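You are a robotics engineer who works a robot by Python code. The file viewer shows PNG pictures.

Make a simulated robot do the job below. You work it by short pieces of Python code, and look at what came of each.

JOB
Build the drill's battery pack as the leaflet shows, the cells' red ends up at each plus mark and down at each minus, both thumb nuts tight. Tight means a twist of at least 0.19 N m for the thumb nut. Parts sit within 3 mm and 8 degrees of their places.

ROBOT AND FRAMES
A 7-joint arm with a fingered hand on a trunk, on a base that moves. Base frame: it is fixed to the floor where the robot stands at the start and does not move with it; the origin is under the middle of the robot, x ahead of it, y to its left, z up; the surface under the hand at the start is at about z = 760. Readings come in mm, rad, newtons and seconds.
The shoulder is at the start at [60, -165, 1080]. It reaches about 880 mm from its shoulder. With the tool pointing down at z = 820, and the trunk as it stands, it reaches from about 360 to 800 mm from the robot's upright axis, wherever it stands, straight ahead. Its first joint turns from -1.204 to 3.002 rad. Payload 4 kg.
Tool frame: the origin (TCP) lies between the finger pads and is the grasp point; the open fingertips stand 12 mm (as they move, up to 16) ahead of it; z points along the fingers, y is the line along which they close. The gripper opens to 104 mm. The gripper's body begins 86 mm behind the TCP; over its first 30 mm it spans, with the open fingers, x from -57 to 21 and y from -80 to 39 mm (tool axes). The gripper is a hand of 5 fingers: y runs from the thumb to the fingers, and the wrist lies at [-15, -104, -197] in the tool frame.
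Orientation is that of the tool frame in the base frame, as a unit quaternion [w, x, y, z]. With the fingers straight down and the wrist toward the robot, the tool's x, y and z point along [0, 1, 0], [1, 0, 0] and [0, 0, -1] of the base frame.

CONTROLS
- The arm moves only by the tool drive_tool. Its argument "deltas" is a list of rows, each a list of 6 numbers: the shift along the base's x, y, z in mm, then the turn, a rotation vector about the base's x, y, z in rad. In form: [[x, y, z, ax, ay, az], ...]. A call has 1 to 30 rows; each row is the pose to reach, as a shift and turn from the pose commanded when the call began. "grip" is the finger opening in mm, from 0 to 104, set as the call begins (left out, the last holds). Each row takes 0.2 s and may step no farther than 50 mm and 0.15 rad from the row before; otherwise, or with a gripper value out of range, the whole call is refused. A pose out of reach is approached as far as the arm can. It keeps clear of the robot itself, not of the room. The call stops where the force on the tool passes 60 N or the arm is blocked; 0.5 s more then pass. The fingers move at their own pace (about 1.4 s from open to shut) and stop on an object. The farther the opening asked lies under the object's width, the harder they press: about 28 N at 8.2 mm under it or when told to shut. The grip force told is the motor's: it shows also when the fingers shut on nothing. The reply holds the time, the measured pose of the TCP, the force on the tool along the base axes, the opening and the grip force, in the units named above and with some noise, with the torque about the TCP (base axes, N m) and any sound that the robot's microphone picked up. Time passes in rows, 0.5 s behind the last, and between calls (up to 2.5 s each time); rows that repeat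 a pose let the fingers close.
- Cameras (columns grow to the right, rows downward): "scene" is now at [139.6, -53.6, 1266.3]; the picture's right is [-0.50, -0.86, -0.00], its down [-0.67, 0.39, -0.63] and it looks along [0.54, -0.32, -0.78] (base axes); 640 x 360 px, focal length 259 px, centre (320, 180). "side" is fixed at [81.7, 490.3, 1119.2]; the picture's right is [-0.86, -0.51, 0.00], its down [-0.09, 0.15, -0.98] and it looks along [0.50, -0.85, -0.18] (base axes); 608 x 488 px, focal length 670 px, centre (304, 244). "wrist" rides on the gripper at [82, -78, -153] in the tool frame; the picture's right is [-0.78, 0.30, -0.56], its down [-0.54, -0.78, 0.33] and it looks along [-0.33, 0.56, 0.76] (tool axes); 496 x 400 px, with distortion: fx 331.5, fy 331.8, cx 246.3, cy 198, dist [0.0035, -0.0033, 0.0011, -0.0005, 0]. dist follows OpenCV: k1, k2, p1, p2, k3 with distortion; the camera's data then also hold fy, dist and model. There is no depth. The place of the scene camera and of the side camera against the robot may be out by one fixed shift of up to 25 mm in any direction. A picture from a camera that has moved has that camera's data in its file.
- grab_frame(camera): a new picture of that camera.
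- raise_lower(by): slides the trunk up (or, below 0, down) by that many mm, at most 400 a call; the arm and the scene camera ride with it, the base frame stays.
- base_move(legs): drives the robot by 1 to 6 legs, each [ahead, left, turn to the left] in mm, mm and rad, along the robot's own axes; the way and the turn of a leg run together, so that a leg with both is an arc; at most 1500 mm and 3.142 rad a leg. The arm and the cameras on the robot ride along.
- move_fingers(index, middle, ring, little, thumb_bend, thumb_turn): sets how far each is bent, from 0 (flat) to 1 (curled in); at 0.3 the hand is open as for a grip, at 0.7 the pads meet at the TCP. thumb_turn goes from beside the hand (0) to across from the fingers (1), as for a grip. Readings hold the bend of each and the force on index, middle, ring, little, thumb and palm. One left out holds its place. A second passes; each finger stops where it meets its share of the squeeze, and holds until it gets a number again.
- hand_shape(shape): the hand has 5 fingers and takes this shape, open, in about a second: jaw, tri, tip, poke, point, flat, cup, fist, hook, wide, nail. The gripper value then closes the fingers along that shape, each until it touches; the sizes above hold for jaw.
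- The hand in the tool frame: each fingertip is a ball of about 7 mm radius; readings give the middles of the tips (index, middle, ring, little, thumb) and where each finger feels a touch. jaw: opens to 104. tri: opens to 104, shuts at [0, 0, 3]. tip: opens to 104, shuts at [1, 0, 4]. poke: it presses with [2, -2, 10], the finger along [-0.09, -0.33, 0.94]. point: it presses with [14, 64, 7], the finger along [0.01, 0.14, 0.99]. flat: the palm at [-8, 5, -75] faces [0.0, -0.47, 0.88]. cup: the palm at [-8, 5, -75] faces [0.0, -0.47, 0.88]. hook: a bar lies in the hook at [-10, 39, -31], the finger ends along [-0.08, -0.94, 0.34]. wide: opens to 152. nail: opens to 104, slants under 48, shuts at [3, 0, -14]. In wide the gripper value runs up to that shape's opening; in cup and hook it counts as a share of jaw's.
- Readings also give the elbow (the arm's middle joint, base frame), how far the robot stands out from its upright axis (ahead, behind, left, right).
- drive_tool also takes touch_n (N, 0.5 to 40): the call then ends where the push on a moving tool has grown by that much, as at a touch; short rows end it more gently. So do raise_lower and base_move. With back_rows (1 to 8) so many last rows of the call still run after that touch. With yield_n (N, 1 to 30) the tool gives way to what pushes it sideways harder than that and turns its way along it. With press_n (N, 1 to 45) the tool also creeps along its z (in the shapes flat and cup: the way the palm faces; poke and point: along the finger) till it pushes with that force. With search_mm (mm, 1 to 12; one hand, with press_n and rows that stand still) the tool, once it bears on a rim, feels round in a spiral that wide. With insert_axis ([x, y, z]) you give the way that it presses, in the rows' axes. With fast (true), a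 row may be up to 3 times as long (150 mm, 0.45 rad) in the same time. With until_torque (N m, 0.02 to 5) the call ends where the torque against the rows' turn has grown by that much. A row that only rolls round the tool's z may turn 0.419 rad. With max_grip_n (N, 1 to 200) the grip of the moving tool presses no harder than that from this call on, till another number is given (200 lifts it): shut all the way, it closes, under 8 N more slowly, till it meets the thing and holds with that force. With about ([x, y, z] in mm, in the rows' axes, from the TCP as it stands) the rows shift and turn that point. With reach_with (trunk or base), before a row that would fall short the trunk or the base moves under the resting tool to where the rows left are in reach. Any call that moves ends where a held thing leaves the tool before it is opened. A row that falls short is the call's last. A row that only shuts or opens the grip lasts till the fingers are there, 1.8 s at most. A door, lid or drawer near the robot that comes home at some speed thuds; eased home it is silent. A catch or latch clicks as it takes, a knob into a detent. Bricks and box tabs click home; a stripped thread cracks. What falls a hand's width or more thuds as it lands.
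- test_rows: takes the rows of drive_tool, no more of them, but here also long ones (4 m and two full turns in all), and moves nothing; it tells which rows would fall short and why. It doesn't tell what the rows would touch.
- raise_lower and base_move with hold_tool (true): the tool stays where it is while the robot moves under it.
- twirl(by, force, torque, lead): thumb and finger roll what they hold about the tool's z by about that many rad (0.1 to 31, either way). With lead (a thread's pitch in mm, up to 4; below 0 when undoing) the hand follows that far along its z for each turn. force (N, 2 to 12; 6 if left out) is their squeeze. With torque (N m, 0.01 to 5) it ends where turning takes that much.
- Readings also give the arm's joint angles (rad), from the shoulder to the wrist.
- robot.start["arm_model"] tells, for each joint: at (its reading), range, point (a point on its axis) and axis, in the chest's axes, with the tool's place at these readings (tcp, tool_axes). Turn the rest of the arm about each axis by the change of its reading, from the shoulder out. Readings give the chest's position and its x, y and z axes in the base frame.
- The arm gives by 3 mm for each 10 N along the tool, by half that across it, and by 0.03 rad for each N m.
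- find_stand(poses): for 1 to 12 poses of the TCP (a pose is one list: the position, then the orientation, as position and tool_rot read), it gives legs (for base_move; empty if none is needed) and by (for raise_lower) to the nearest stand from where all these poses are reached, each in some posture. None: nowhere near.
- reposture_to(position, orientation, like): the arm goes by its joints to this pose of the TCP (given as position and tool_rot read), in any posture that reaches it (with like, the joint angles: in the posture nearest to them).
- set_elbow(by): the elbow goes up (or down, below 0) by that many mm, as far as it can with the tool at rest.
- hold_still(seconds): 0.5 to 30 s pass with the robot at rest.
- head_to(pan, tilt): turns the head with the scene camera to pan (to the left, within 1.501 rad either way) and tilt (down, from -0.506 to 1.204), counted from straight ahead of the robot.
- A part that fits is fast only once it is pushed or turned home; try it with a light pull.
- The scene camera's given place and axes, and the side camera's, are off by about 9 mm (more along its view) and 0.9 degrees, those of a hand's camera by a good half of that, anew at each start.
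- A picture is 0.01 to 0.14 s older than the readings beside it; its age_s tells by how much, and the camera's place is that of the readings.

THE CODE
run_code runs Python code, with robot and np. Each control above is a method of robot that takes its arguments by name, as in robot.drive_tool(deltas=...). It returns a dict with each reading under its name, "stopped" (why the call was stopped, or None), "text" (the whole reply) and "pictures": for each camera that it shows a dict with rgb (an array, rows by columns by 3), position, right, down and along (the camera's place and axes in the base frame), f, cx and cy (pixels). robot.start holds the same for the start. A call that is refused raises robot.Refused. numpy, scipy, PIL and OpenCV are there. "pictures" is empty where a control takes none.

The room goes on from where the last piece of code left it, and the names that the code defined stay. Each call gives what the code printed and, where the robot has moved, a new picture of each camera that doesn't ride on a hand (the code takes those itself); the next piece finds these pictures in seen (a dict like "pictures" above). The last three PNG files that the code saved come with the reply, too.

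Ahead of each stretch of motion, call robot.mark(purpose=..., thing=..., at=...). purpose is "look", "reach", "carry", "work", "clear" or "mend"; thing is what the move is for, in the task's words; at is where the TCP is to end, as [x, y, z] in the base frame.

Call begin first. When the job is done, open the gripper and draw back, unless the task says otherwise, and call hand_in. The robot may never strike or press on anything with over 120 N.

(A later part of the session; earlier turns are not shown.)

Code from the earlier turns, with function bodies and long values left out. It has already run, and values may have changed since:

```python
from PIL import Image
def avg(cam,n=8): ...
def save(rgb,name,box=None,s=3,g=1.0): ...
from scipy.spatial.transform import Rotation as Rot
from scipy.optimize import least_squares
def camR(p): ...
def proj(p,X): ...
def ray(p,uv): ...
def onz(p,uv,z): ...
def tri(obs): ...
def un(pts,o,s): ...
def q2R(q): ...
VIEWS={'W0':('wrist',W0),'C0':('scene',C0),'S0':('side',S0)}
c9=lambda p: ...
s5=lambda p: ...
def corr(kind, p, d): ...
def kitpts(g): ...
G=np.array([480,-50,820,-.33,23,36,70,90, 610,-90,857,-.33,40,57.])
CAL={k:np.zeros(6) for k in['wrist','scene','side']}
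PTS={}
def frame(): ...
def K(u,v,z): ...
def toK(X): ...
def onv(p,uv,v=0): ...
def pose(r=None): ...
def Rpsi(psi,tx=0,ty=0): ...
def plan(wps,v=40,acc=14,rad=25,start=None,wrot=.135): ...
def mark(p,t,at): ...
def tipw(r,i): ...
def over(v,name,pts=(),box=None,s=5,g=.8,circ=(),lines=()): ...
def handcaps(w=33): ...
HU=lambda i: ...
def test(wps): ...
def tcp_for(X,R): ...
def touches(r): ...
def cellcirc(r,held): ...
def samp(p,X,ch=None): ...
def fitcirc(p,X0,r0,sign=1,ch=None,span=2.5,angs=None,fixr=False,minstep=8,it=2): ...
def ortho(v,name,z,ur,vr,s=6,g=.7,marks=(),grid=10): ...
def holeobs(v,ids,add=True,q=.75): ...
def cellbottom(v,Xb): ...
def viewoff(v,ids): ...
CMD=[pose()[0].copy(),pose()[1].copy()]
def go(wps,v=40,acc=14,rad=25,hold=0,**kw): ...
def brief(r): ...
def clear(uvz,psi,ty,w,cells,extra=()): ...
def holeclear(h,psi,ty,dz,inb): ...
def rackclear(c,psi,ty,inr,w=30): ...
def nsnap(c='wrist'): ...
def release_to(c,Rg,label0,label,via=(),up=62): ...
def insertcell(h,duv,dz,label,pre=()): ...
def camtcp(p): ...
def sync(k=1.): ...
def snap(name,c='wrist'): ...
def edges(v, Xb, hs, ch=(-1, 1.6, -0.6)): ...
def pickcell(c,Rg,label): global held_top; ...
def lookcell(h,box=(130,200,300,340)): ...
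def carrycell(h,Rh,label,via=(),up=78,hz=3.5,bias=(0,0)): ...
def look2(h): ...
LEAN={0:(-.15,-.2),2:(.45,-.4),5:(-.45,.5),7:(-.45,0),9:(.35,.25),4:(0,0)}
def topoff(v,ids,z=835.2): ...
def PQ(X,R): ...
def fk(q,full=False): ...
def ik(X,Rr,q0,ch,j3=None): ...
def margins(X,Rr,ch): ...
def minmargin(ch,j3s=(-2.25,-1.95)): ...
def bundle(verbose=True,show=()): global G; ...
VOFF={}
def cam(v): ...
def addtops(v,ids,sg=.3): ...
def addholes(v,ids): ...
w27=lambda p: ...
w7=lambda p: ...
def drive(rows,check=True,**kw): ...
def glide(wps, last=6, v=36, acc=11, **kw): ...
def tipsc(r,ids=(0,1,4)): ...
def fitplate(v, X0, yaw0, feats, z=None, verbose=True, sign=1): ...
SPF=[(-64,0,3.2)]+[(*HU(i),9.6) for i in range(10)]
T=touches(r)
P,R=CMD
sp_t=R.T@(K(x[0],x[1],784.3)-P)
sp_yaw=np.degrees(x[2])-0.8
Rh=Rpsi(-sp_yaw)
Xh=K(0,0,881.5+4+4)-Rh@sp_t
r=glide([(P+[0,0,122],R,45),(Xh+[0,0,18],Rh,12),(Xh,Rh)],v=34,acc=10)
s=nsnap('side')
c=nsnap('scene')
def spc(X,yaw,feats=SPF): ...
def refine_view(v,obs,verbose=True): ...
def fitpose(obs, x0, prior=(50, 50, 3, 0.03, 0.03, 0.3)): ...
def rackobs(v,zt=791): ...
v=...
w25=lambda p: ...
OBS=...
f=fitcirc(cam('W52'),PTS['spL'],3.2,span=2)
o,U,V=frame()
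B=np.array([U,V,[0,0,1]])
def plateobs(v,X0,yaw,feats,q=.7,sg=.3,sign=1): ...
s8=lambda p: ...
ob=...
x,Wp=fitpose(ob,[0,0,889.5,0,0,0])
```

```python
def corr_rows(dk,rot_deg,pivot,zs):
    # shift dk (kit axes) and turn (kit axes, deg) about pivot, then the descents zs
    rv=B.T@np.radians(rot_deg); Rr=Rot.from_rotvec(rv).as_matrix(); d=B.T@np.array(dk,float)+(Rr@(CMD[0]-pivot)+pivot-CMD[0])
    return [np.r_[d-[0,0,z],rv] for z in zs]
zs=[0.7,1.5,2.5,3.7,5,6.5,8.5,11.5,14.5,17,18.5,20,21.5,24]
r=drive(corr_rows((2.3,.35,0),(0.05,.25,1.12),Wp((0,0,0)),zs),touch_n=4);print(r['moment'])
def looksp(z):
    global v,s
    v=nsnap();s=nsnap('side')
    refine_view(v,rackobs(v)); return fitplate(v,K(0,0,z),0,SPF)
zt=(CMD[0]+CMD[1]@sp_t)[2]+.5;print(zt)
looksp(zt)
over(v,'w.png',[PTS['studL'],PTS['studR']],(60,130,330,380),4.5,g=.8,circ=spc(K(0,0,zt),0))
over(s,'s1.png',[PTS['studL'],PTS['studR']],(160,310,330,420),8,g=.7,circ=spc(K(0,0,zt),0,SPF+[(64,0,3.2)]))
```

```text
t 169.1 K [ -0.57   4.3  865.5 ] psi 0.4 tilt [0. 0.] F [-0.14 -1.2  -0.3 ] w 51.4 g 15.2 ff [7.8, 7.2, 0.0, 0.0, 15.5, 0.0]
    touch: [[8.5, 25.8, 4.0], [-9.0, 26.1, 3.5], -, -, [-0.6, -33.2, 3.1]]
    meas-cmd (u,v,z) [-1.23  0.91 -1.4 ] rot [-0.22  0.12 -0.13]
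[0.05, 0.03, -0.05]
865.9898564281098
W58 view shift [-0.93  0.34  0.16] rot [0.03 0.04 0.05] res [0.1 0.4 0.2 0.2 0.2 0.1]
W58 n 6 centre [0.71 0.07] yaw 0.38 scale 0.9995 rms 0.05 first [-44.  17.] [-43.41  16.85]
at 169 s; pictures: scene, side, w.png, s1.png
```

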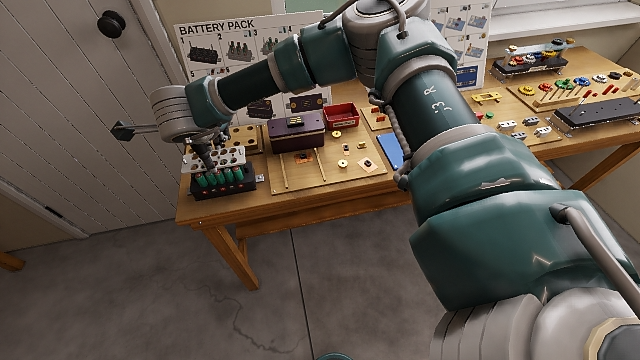

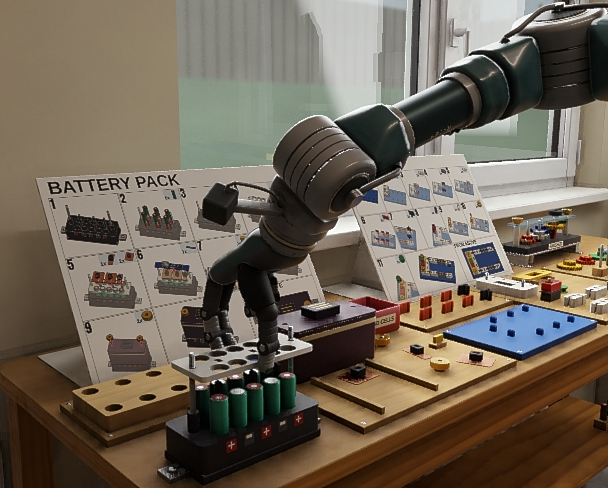

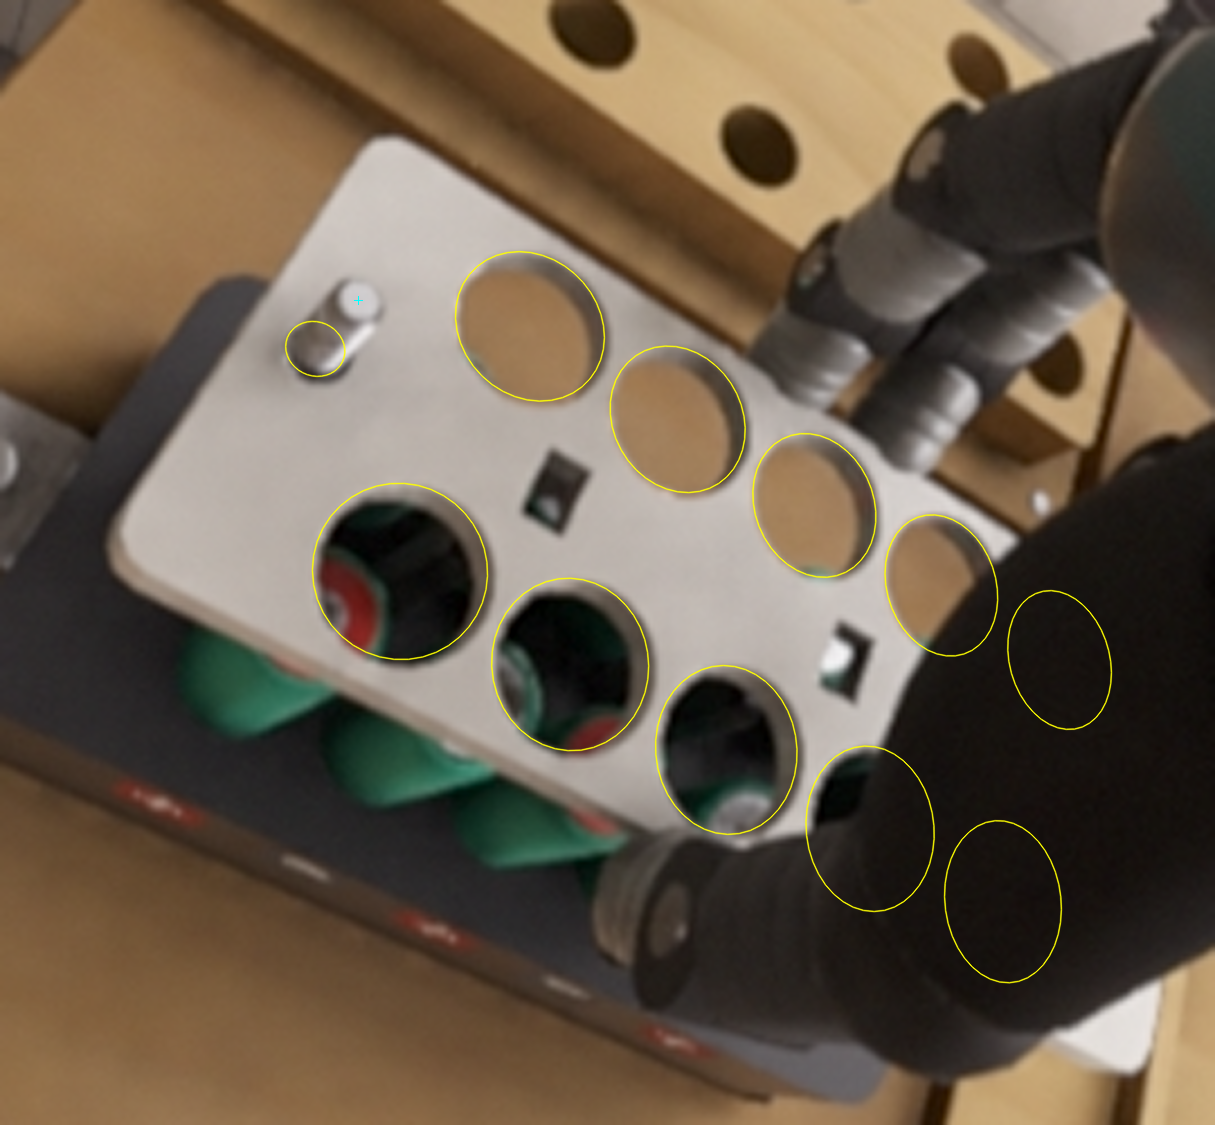

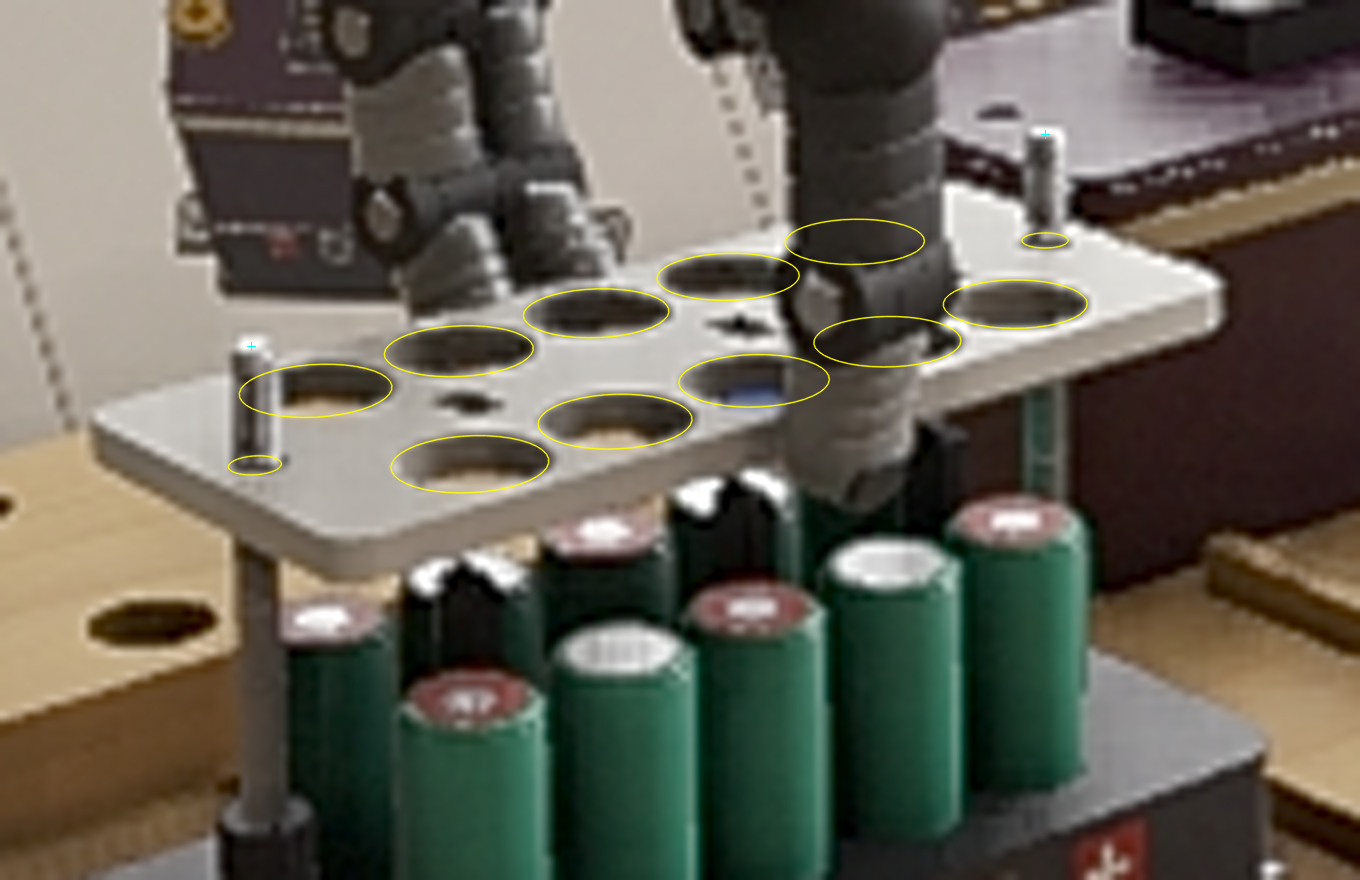

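```python
zs=[2,6,10,14,16,17.5,19,21,23.5,25.5,27,28.5,30,32.5,35.5,38,39.5,41,42.5,44]
r=drive(corr_rows((-.55,0,0),(0,0,-.3),K(0,0,866),zs),touch_n=5);print(r['moment'])
zt=(CMD[0]+CMD[1]@sp_t)[2]+.5;print(zt)
v=nsnap();s=nsnap('side')
over(v,'w.png',[PTS['studL'],PTS['studR']],(60,130,330,380),4.5,g=.8)
over(s,'s1.png',[PTS['studL'],PTS['studR']],(160,330,330,440),8,g=.6,lines=[[K(-72,30,825),K(-72,-30,825),K(72,-30,825)]])
```

```text
t 173.7 K [ -0.61   3.76 826.1 ] psi 0.4 tilt [0. 0.] F [ 0.54 -0.04  1.7 ] w 51.6 g 15.4 ff [7.9, 7.6, 0.1, 0.1, 15.9, 0.1]
    touch: [[8.2, 25.8, 4.1], [-9.9, 25.4, 3.6], -, -, [0.5, -33.6, 2.9]]
    stopped in row 20: the force on the tool changed by as much as was asked; the commanded pose now lies on the row's line, as far along as the tool got
    meas-cmd (u,v,z) [-0.73  0.37  0.  ] rot [-0.22  0.12  0.17]
[0.03, 0.0, -0.06]
825.1901982413686
at 174 s; pictures: scene, side, w.png, s1.png
```

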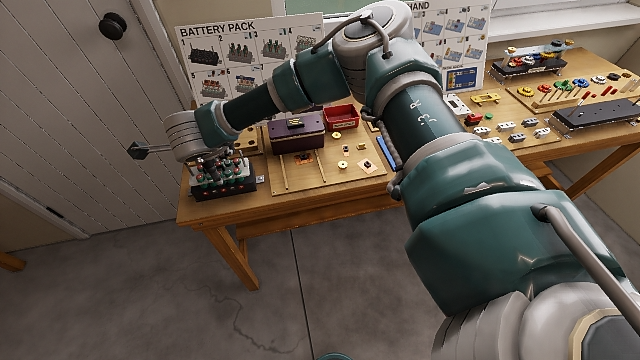

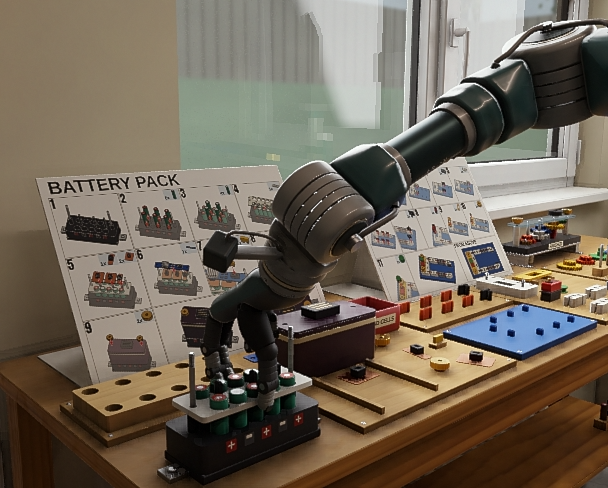

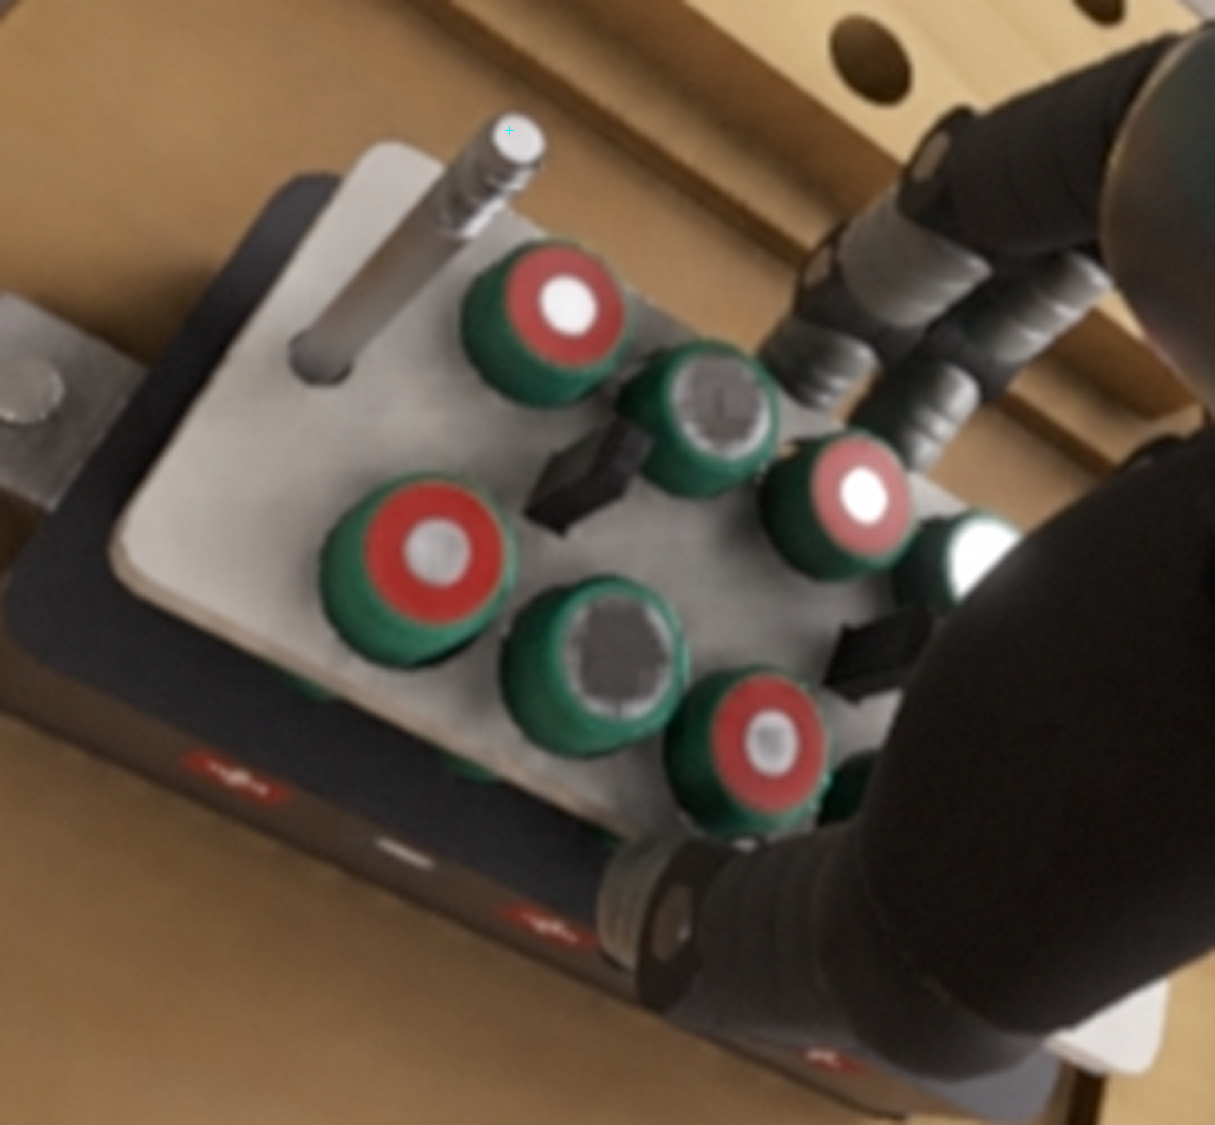

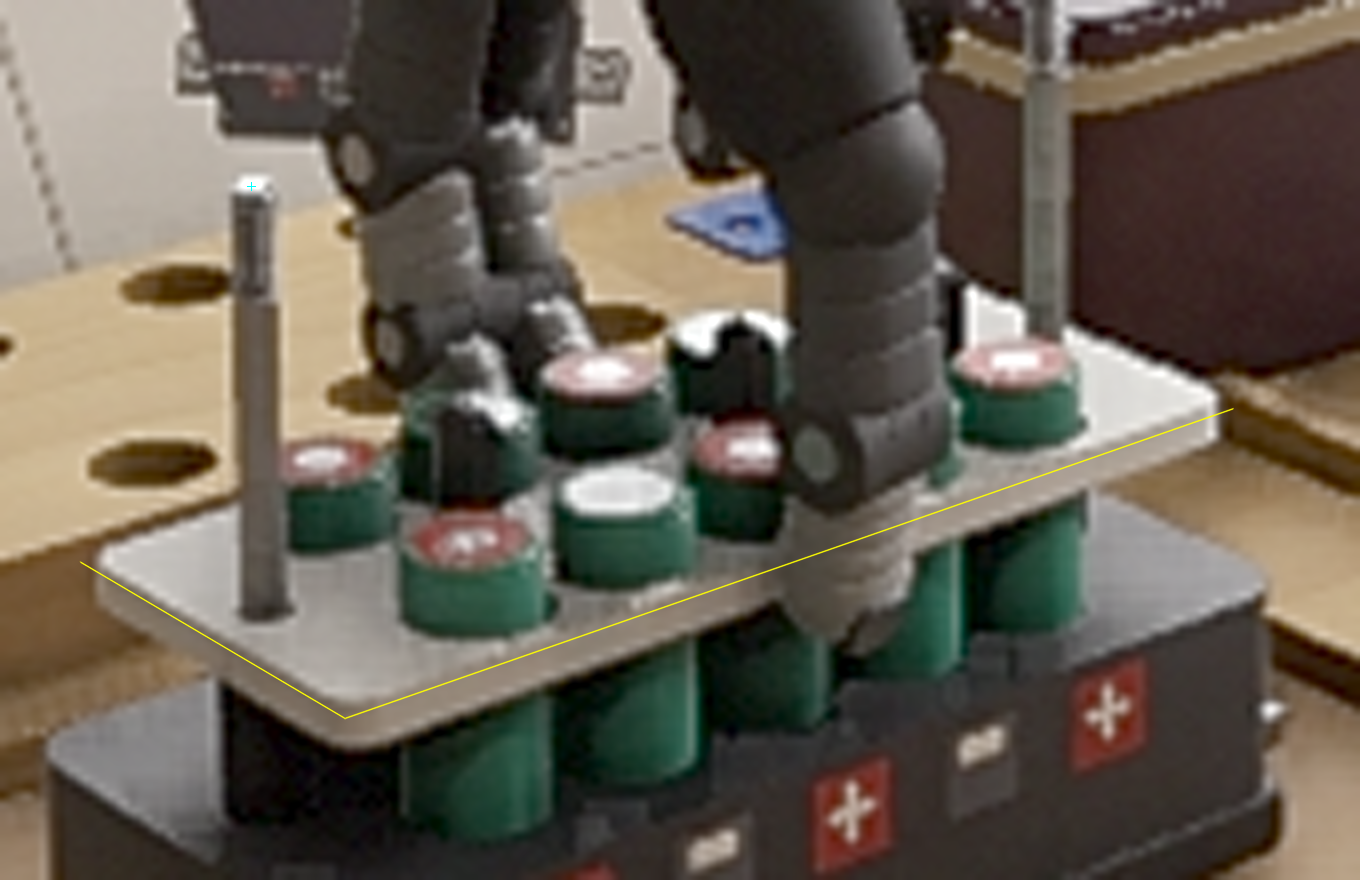

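```python
mark('clear','spacer',CMD[0]+[0,0,80])
r=drive([[0]*6],grip=70)
Xa=K(218.7,42.1,825);Ra=Rpsi(-88)
mark('reach','wide busbar 1',K(218.7,42.1,781))
r=glide([(CMD[0]+[0,0,92],CMD[1],22),(Xa+[0,0,75],Ra,28),(Xa,Ra)],last=4,v=38)
LAST=robot.hand_shape(shape='tip');brief(LAST)
v=nsnap();s=nsnap('side');print(v,s)
over(v,'w.png',[PTS[n] for n in['busA','covL','covR','pFL','pFR','nutA','busB','busN']],None,2.7,g=.8)
over(s,'s1.png',[],(160,330,330,440),8,g=.6,lines=[[K(-72,30,825),K(-72,-30,825),K(72,-30,825)]])
```

```text
t 175.3 K [ -0.29   3.76 826.1 ] psi 0.4 tilt [0. 0.] F [ 0.53 -0.67 -0.3 ] w 71.1 g 0.0 ff [0.0, 0.1, 0.0, 0.0, 0.1, 0.1]
    mean force: [-0.15, -0.01, 0.76]
    meas-cmd (u,v,z) [-0.42  0.37  0.  ] rot [-0.22  0.12  0.17]
t 180.1 K [217.64  42.39 825.1 ] psi -87.9 tilt [-0.23 -0.04] F [-0.34  0.73 -0.2 ] w 71.1 g 0.1 ff [0.0, 0.0, 0.1, 0.0, 0.0, 0.0]
    meas-cmd (u,v,z) [-1.06  0.29  0.1 ] rot [ 0.23 -0.03  0.12]
t 181.0 K [217.64  42.39 825.1 ] psi -87.9 tilt [-0.23 -0.04] F [-0.38  0.2   0.6 ] w 92.5 g 0.0 ff [0.0, 0.0, 0.1, 0.0, 0.0, 0.0]
W62 S63
at 181 s; pictures: scene, side, w.png, s1.png
```

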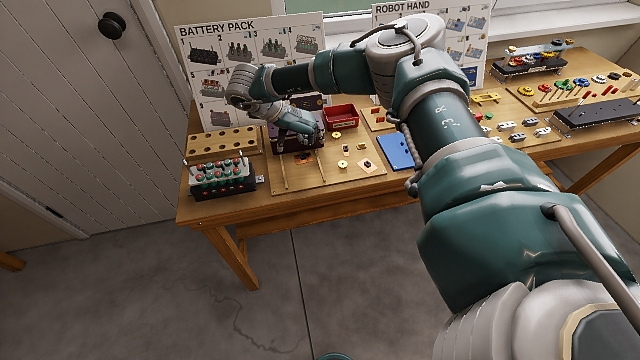

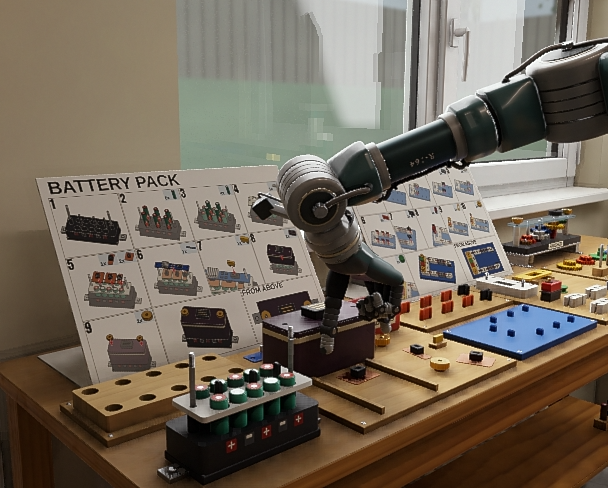

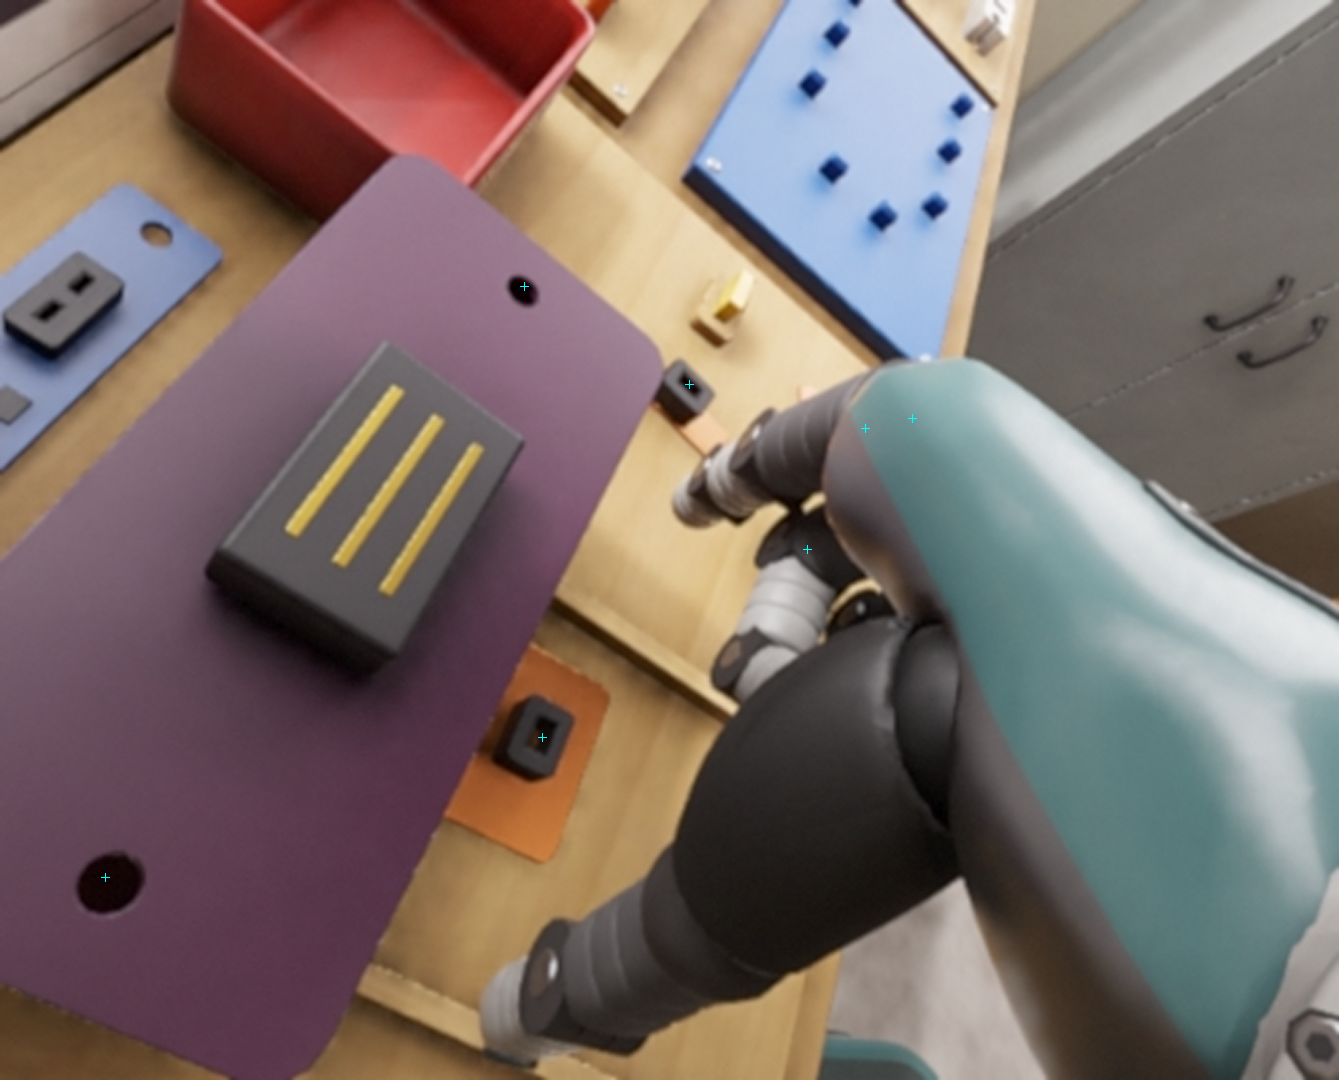

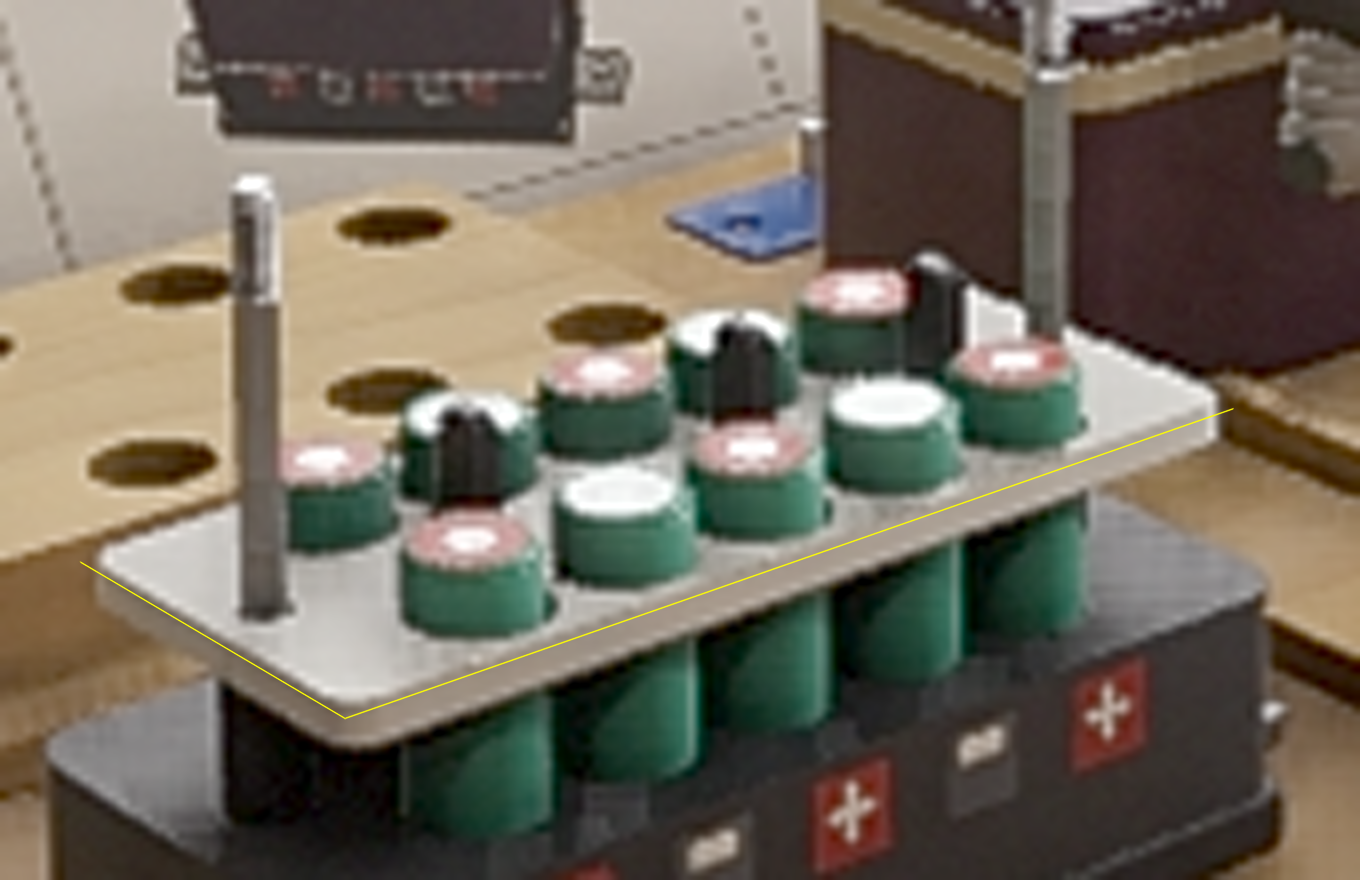

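```python
OBS+=[('W62',n,w27(uv),sg) for n,(uv,sg) in dict(covL=((111,882),.5),covR=((523,290),.5),busA=((541,736),.5),busN=((690,383),.5),bluS=((713,164),.7),rhS=((620,91),.7),fuse=((738,291),.8)).items()]
OBS+=[('W51','busB',w27((883,970)),.6)]
bundle(show=['covL','covR','busA','busB','busN','fuse','nutA','nutB','pFL'])
o,U,V=frame();B=np.array([U,V,[0,0,1]])
print(B@camR(cam('W62'))@VOFF['W62'][:3])
zb=PTS['busA'][2]
a=ortho('W62',None,zb,(185,250),(10,70),s=11,g=.6);b=ortho('W51',None,zb,(185,250),(10,70),s=11,g=.6)
c=ortho('W62',None,769.5,(185,250),(10,70),s=11,g=.8);d=ortho('W51',None,769.5,(185,250),(10,70),s=11,g=.8)
Image.fromarray(np.vstack([np.hstack([a,b]),np.hstack([c,d])])).save('w1.png')
```

```text
rms 0.3918465586214963
{'wrist': array([ 7.3 ,  0.94, -1.17,  0.33,  0.17,  0.3 ]), 'scene': array([17.86, 11.47,  8.7 , -0.89,  0.04,  0.7 ]), 'side': array([ 7.23, 11.06,  6.09, -0.31,  0.5 , -0.16])}
[ 466.21  -60.69  800.33   -0.31   22.01   34.     63.98   80.99  614.89 -103.95  834.6    -0.31   41.99   59.73] [-17.65 -17.49]
covL [149.56 109.72 840.74]
covR [277.58 108.96 840.95]
busA [219.19  42.45 781.37]
busB [389.56 -27.06 780.64]
busN [348.27  45.81 781.44]
fuse [396.09  45.13 786.34]
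nutA [320.35 -15.69 782.92]
nutB [334.34 101.34 785.35]
pFL [123.52 -56.93 769.1 ]
[0.02 0.23 0.39]
at 181 s; pictures: w1.png
```

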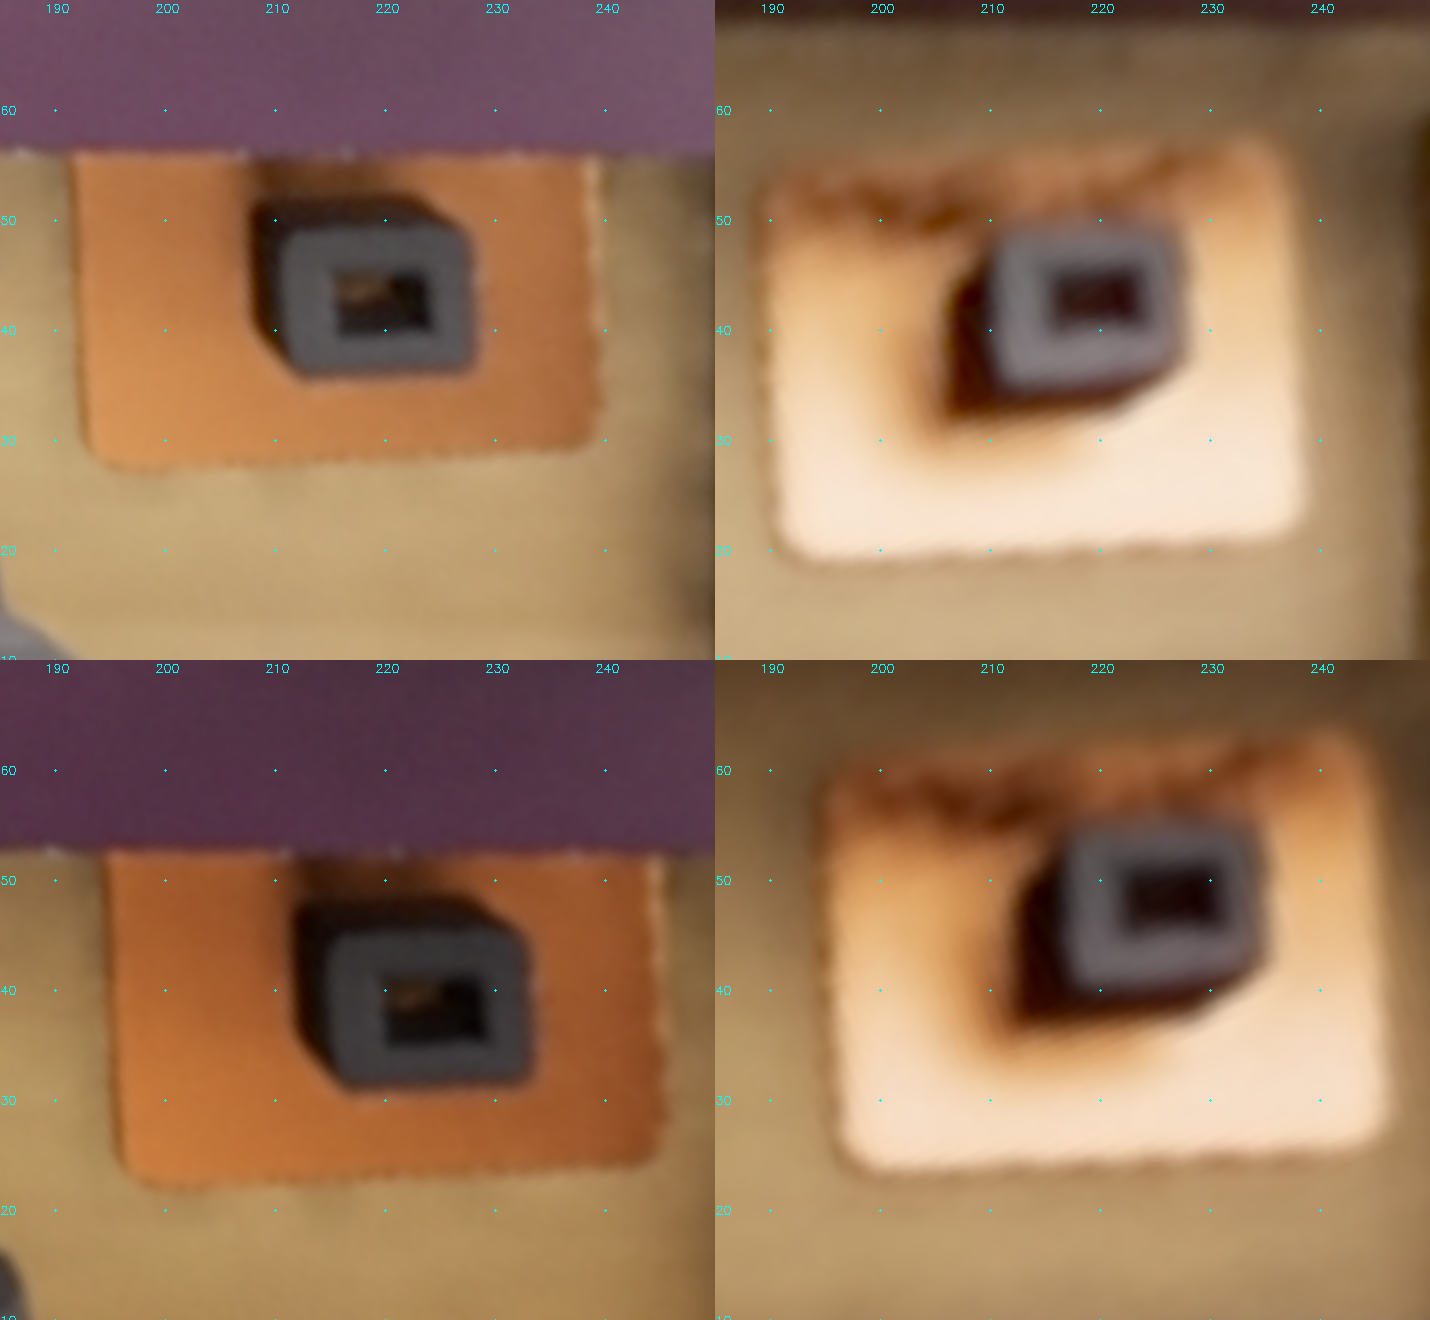

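```python
def downtouch(dist,step=1.2,n=2.5,lat=(0,0),**kw):
    k=int(np.ceil(dist/step)); d=U*lat[0]+V*lat[1]
    return drive([np.r_[d-[0,0,dist*(i+1)/k],0,0,0] for i in range(k)],touch_n=n,**kw)
Rg=Rpsi(-87.3);Xg=tcp_for(K(219.5,42.5,778.7),Rg)
mark('reach','wide busbar 1',Xg)
r=glide([(Xg+[0,0,5],Rg)],last=5,v=7,acc=4,grip=27);print(r['fingertips'])
r=downtouch(9);print(r['fingertips'])
v=nsnap();s=nsnap('side');print(v,s)
over(v,'w.png',[PTS[n] for n in['busA']],(150,170,350,370),5,g=.7,circ=tipsc(r,(0,4)))
over(s,'s1.png',[PTS['busA']],(320,320,410,400),11,g=.6,circ=tipsc(r,(0,4)))
```

```text
t 184.0 K [219.07  42.42 786.9 ] psi -87.3 tilt [-0.09 -0.13] F [-0.36 -0.53  0.  ] w 28.2 g 0.0 ff [0.0, 0.0, 0.0, 0.1, 0.1, 0.0]
    meas-cmd (u,v,z) [-1.05  0.19 -0.3 ] rot [0.13 0.1  0.01]
[[-0.6, 20.2, 4.3], [-8.9, -3.9, -46.5], [-25.5, -7.7, -55.9], [-36.2, -7.9, -60.9], [-0.2, -21.2, 2.7]]
t 185.8 K [219.35  42.51 783.2 ] psi -87.3 tilt [-0.09 -0.13] F [-0.32 -0.63  0.6 ] w 28.3 g 0.1 ff [0.4, 0.0, 0.1, 0.0, 0.0, 0.0]
    touch: [[3.1, 22.3, 12.3], -, -, -, -]
    stopped in row 7: the force on the tool changed by as much as was asked; the commanded pose now lies on the row's line, as far along as the tool got
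    meas-cmd (u,v,z) [-0.76  0.28  0.  ] rot [0.13 0.1  0.01]
[[-0.6, 20.2, 4.3], [-8.9, -3.9, -46.5], [-25.5, -7.7, -55.9], [-36.2, -7.9, -60.9], [-0.2, -21.2, 2.7]]
W64 S65
at 186 s; pictures: scene, side, w.png, s1.png
```

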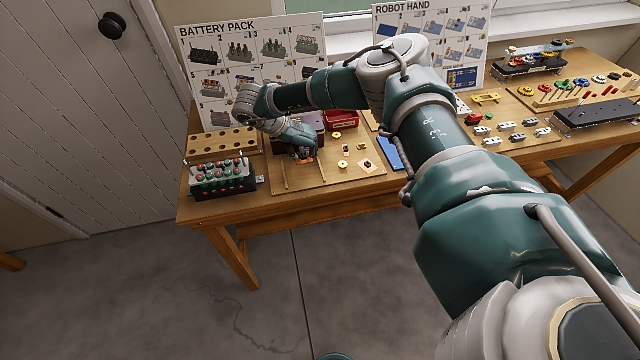

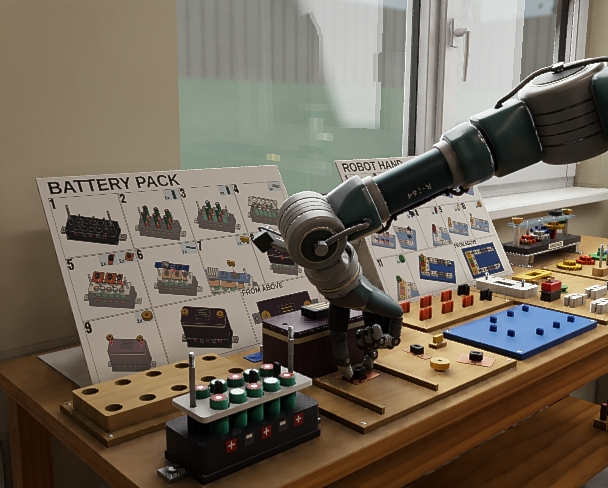

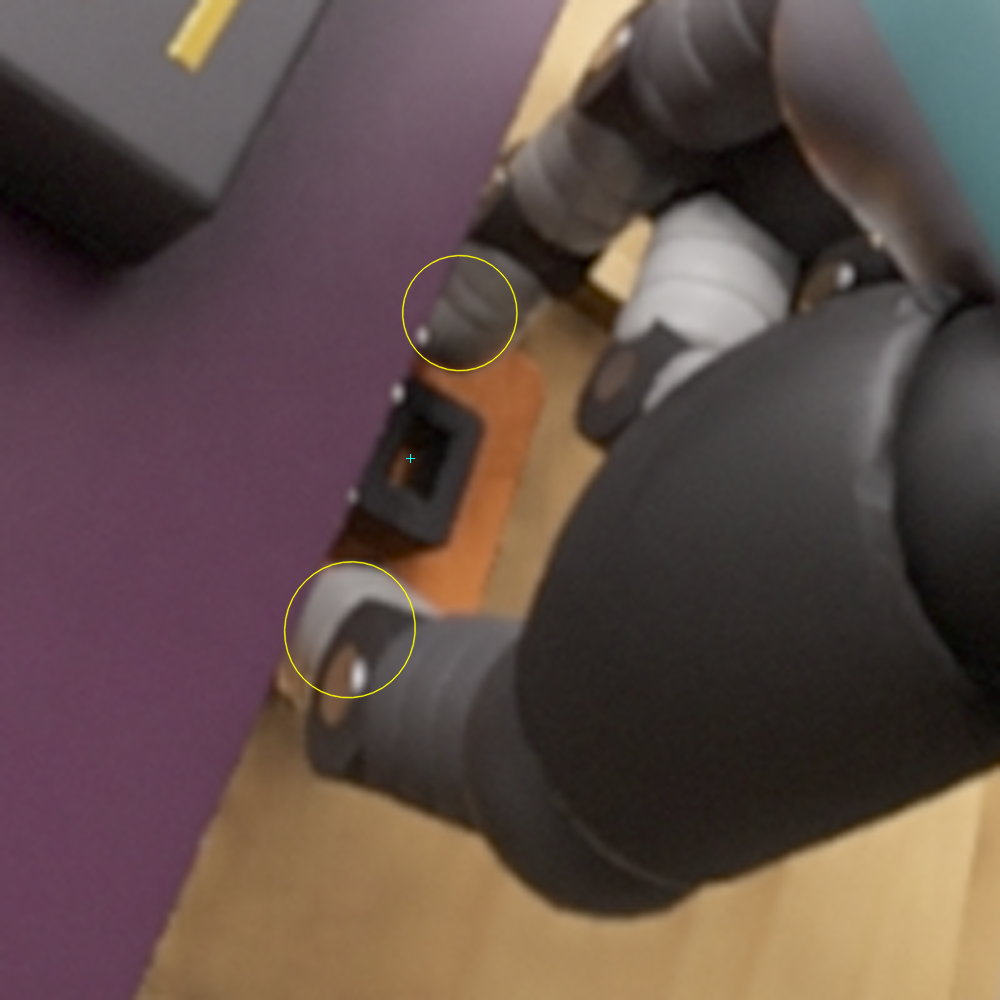

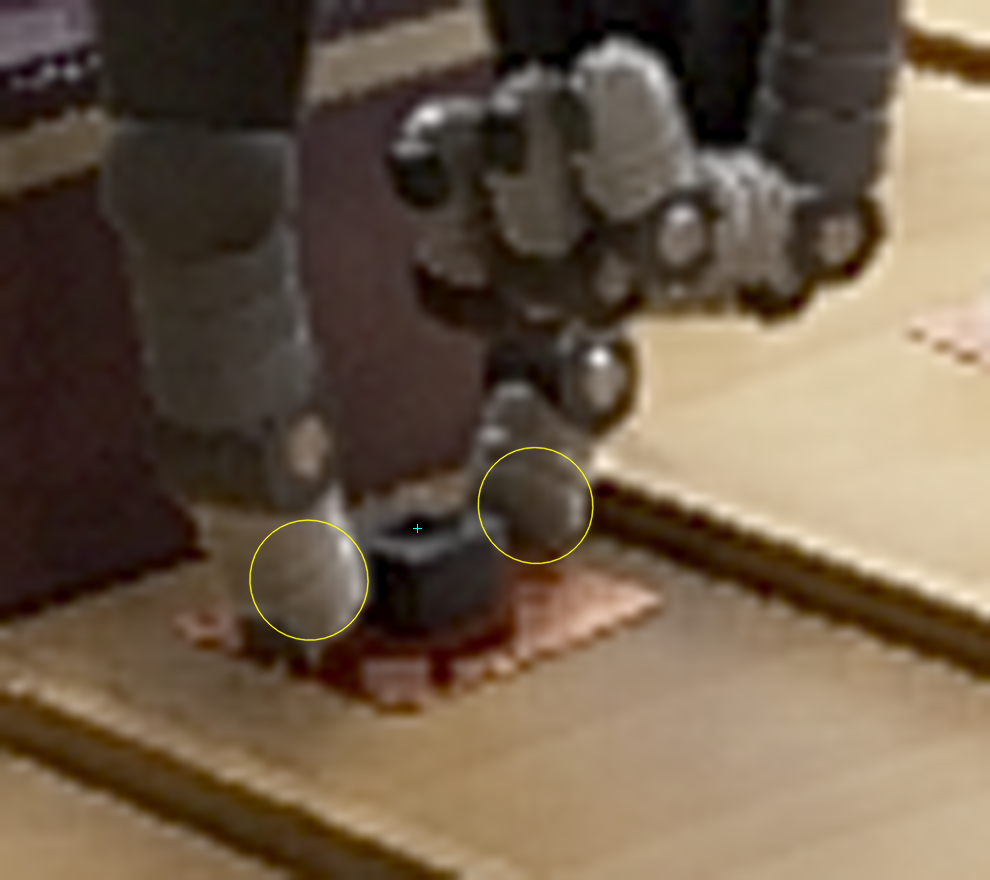

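```python
r=drive([[0]*6],grip=0,max_grip_n=9);print(r['fingertips'])
T=touches(r); assert len(T)==2 and 15<np.linalg.norm(T[0]-T[1])<20
P,R=CMD; bus_t=R.T@(K(219.5,42.5,781.3)-P); print(bus_t); bus_t[1]=(T[0][1]+T[1][1])/2*.5+bus_t[1]*.5
Rh=Rpsi(0); Xh=K(-33,0,845+3.5+11.5)-Rh@bus_t
mark('carry','wide busbar 1',Xh-[0,0,13])
rows=[[0,0,z,0,0,0] for z in(2,6)]
st=(P+[0,0,6],R)
rr=plan([(P+[0,0,130],R,40),(Xh+[0,0,55],Rh,22),(Xh+[0,0,6],Rh)],38,10,start=st); rr[:,2]+=6
rows+=list(rr)+[rr[-1]-[0,0,z,0,0,0] for z in(2.5,4.5,5.7,6)];print(len(rows))
r=drive(rows);print(r['fingertips'])
v=nsnap();s=nsnap('side');print(v,s)
def rect(X,yaw,a,b,dz=0):
    c,s_=np.cos(np.radians(yaw)),np.sin(np.radians(yaw)); return [X+U*(i*a/2*c-j*b/2*s_)+V*(i*a/2*s_+j*b/2*c)+[0,0,dz] for i,j in[(-1,-1),(1,-1),(1,1),(-1,1),(-1,-1)]]
def busl(X,yaw,wd=37): return [rect(X,yaw,5.7,8.8),rect(X,yaw,13.8,17.5),rect(X,yaw,wd,49,-10)]
refine_view(v,rackobs(v))
over(v,'w.png',[PTS['studL'],PTS['studR']],(120,170,380,390),5,g=.7,lines=busl(K(-33,0,860),0),circ=[(PTS[f't{i}x'],7.3) for i in LEAN])
over(s,'s1.png',[PTS['studL'],PTS['studR']],(170,335,290,425),10,g=.6,lines=busl(K(-33,0,860),0))
```

```text
t 187.3 K [219.26  42.48 783.2 ] psi -87.3 tilt [-0.09 -0.13] F [0.76 0.24 0.4 ] w 15.3 g 8.7 ff [8.1, 0.1, 0.1, 0.0, 7.5, 0.0]
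    mean force: [0.09, -0.03, 0.64]
    touch: [[0.4, 9.4, 4.8], -, -, -, [0.2, -9.0, 2.5]]
    meas-cmd (u,v,z) [-0.86  0.25  0.  ] rot [0.13 0.1  0.01]
[[1.3, 13.8, 4.3], [-9.7, -4.1, -51.7], [-24.6, -7.9, -59.4], [-35.3, -7.8, -65.7], [-0.3, -14.6, 1.7]]
[ 0.3 -0.6  1.9]
26
t 193.1 K [-33.02   0.92 861.1 ] psi 0.1 tilt [-0.36 -0.3 ] F [ 0.48  0.15 -0.2 ] w 15.4 g 8.7 ff [8.1, 0.1, 0.0, 0.1, 8.3, 0.0]
    touch: [[0.9, 9.0, 4.3], -, -, -, [0.2, -9.1, 3.4]]
    meas-cmd (u,v,z) [-0.32  0.72 -0.8 ] rot [0.44 0.18 0.09]
[[1.3, 13.8, 4.3], [-8.0, -2.5, -59.0], [-24.6, -5.2, -64.9], [-36.2, -6.2, -71.0], [-0.3, -14.6, 1.7]]
W66 S67
W66 view shift [-0.33 -0.09 -0.1 ] rot [-0.01  0.01  0.01] res [0.2 0.1 0.1 0.1]
at 193 s; pictures: scene, side, w.png, s1.png
```

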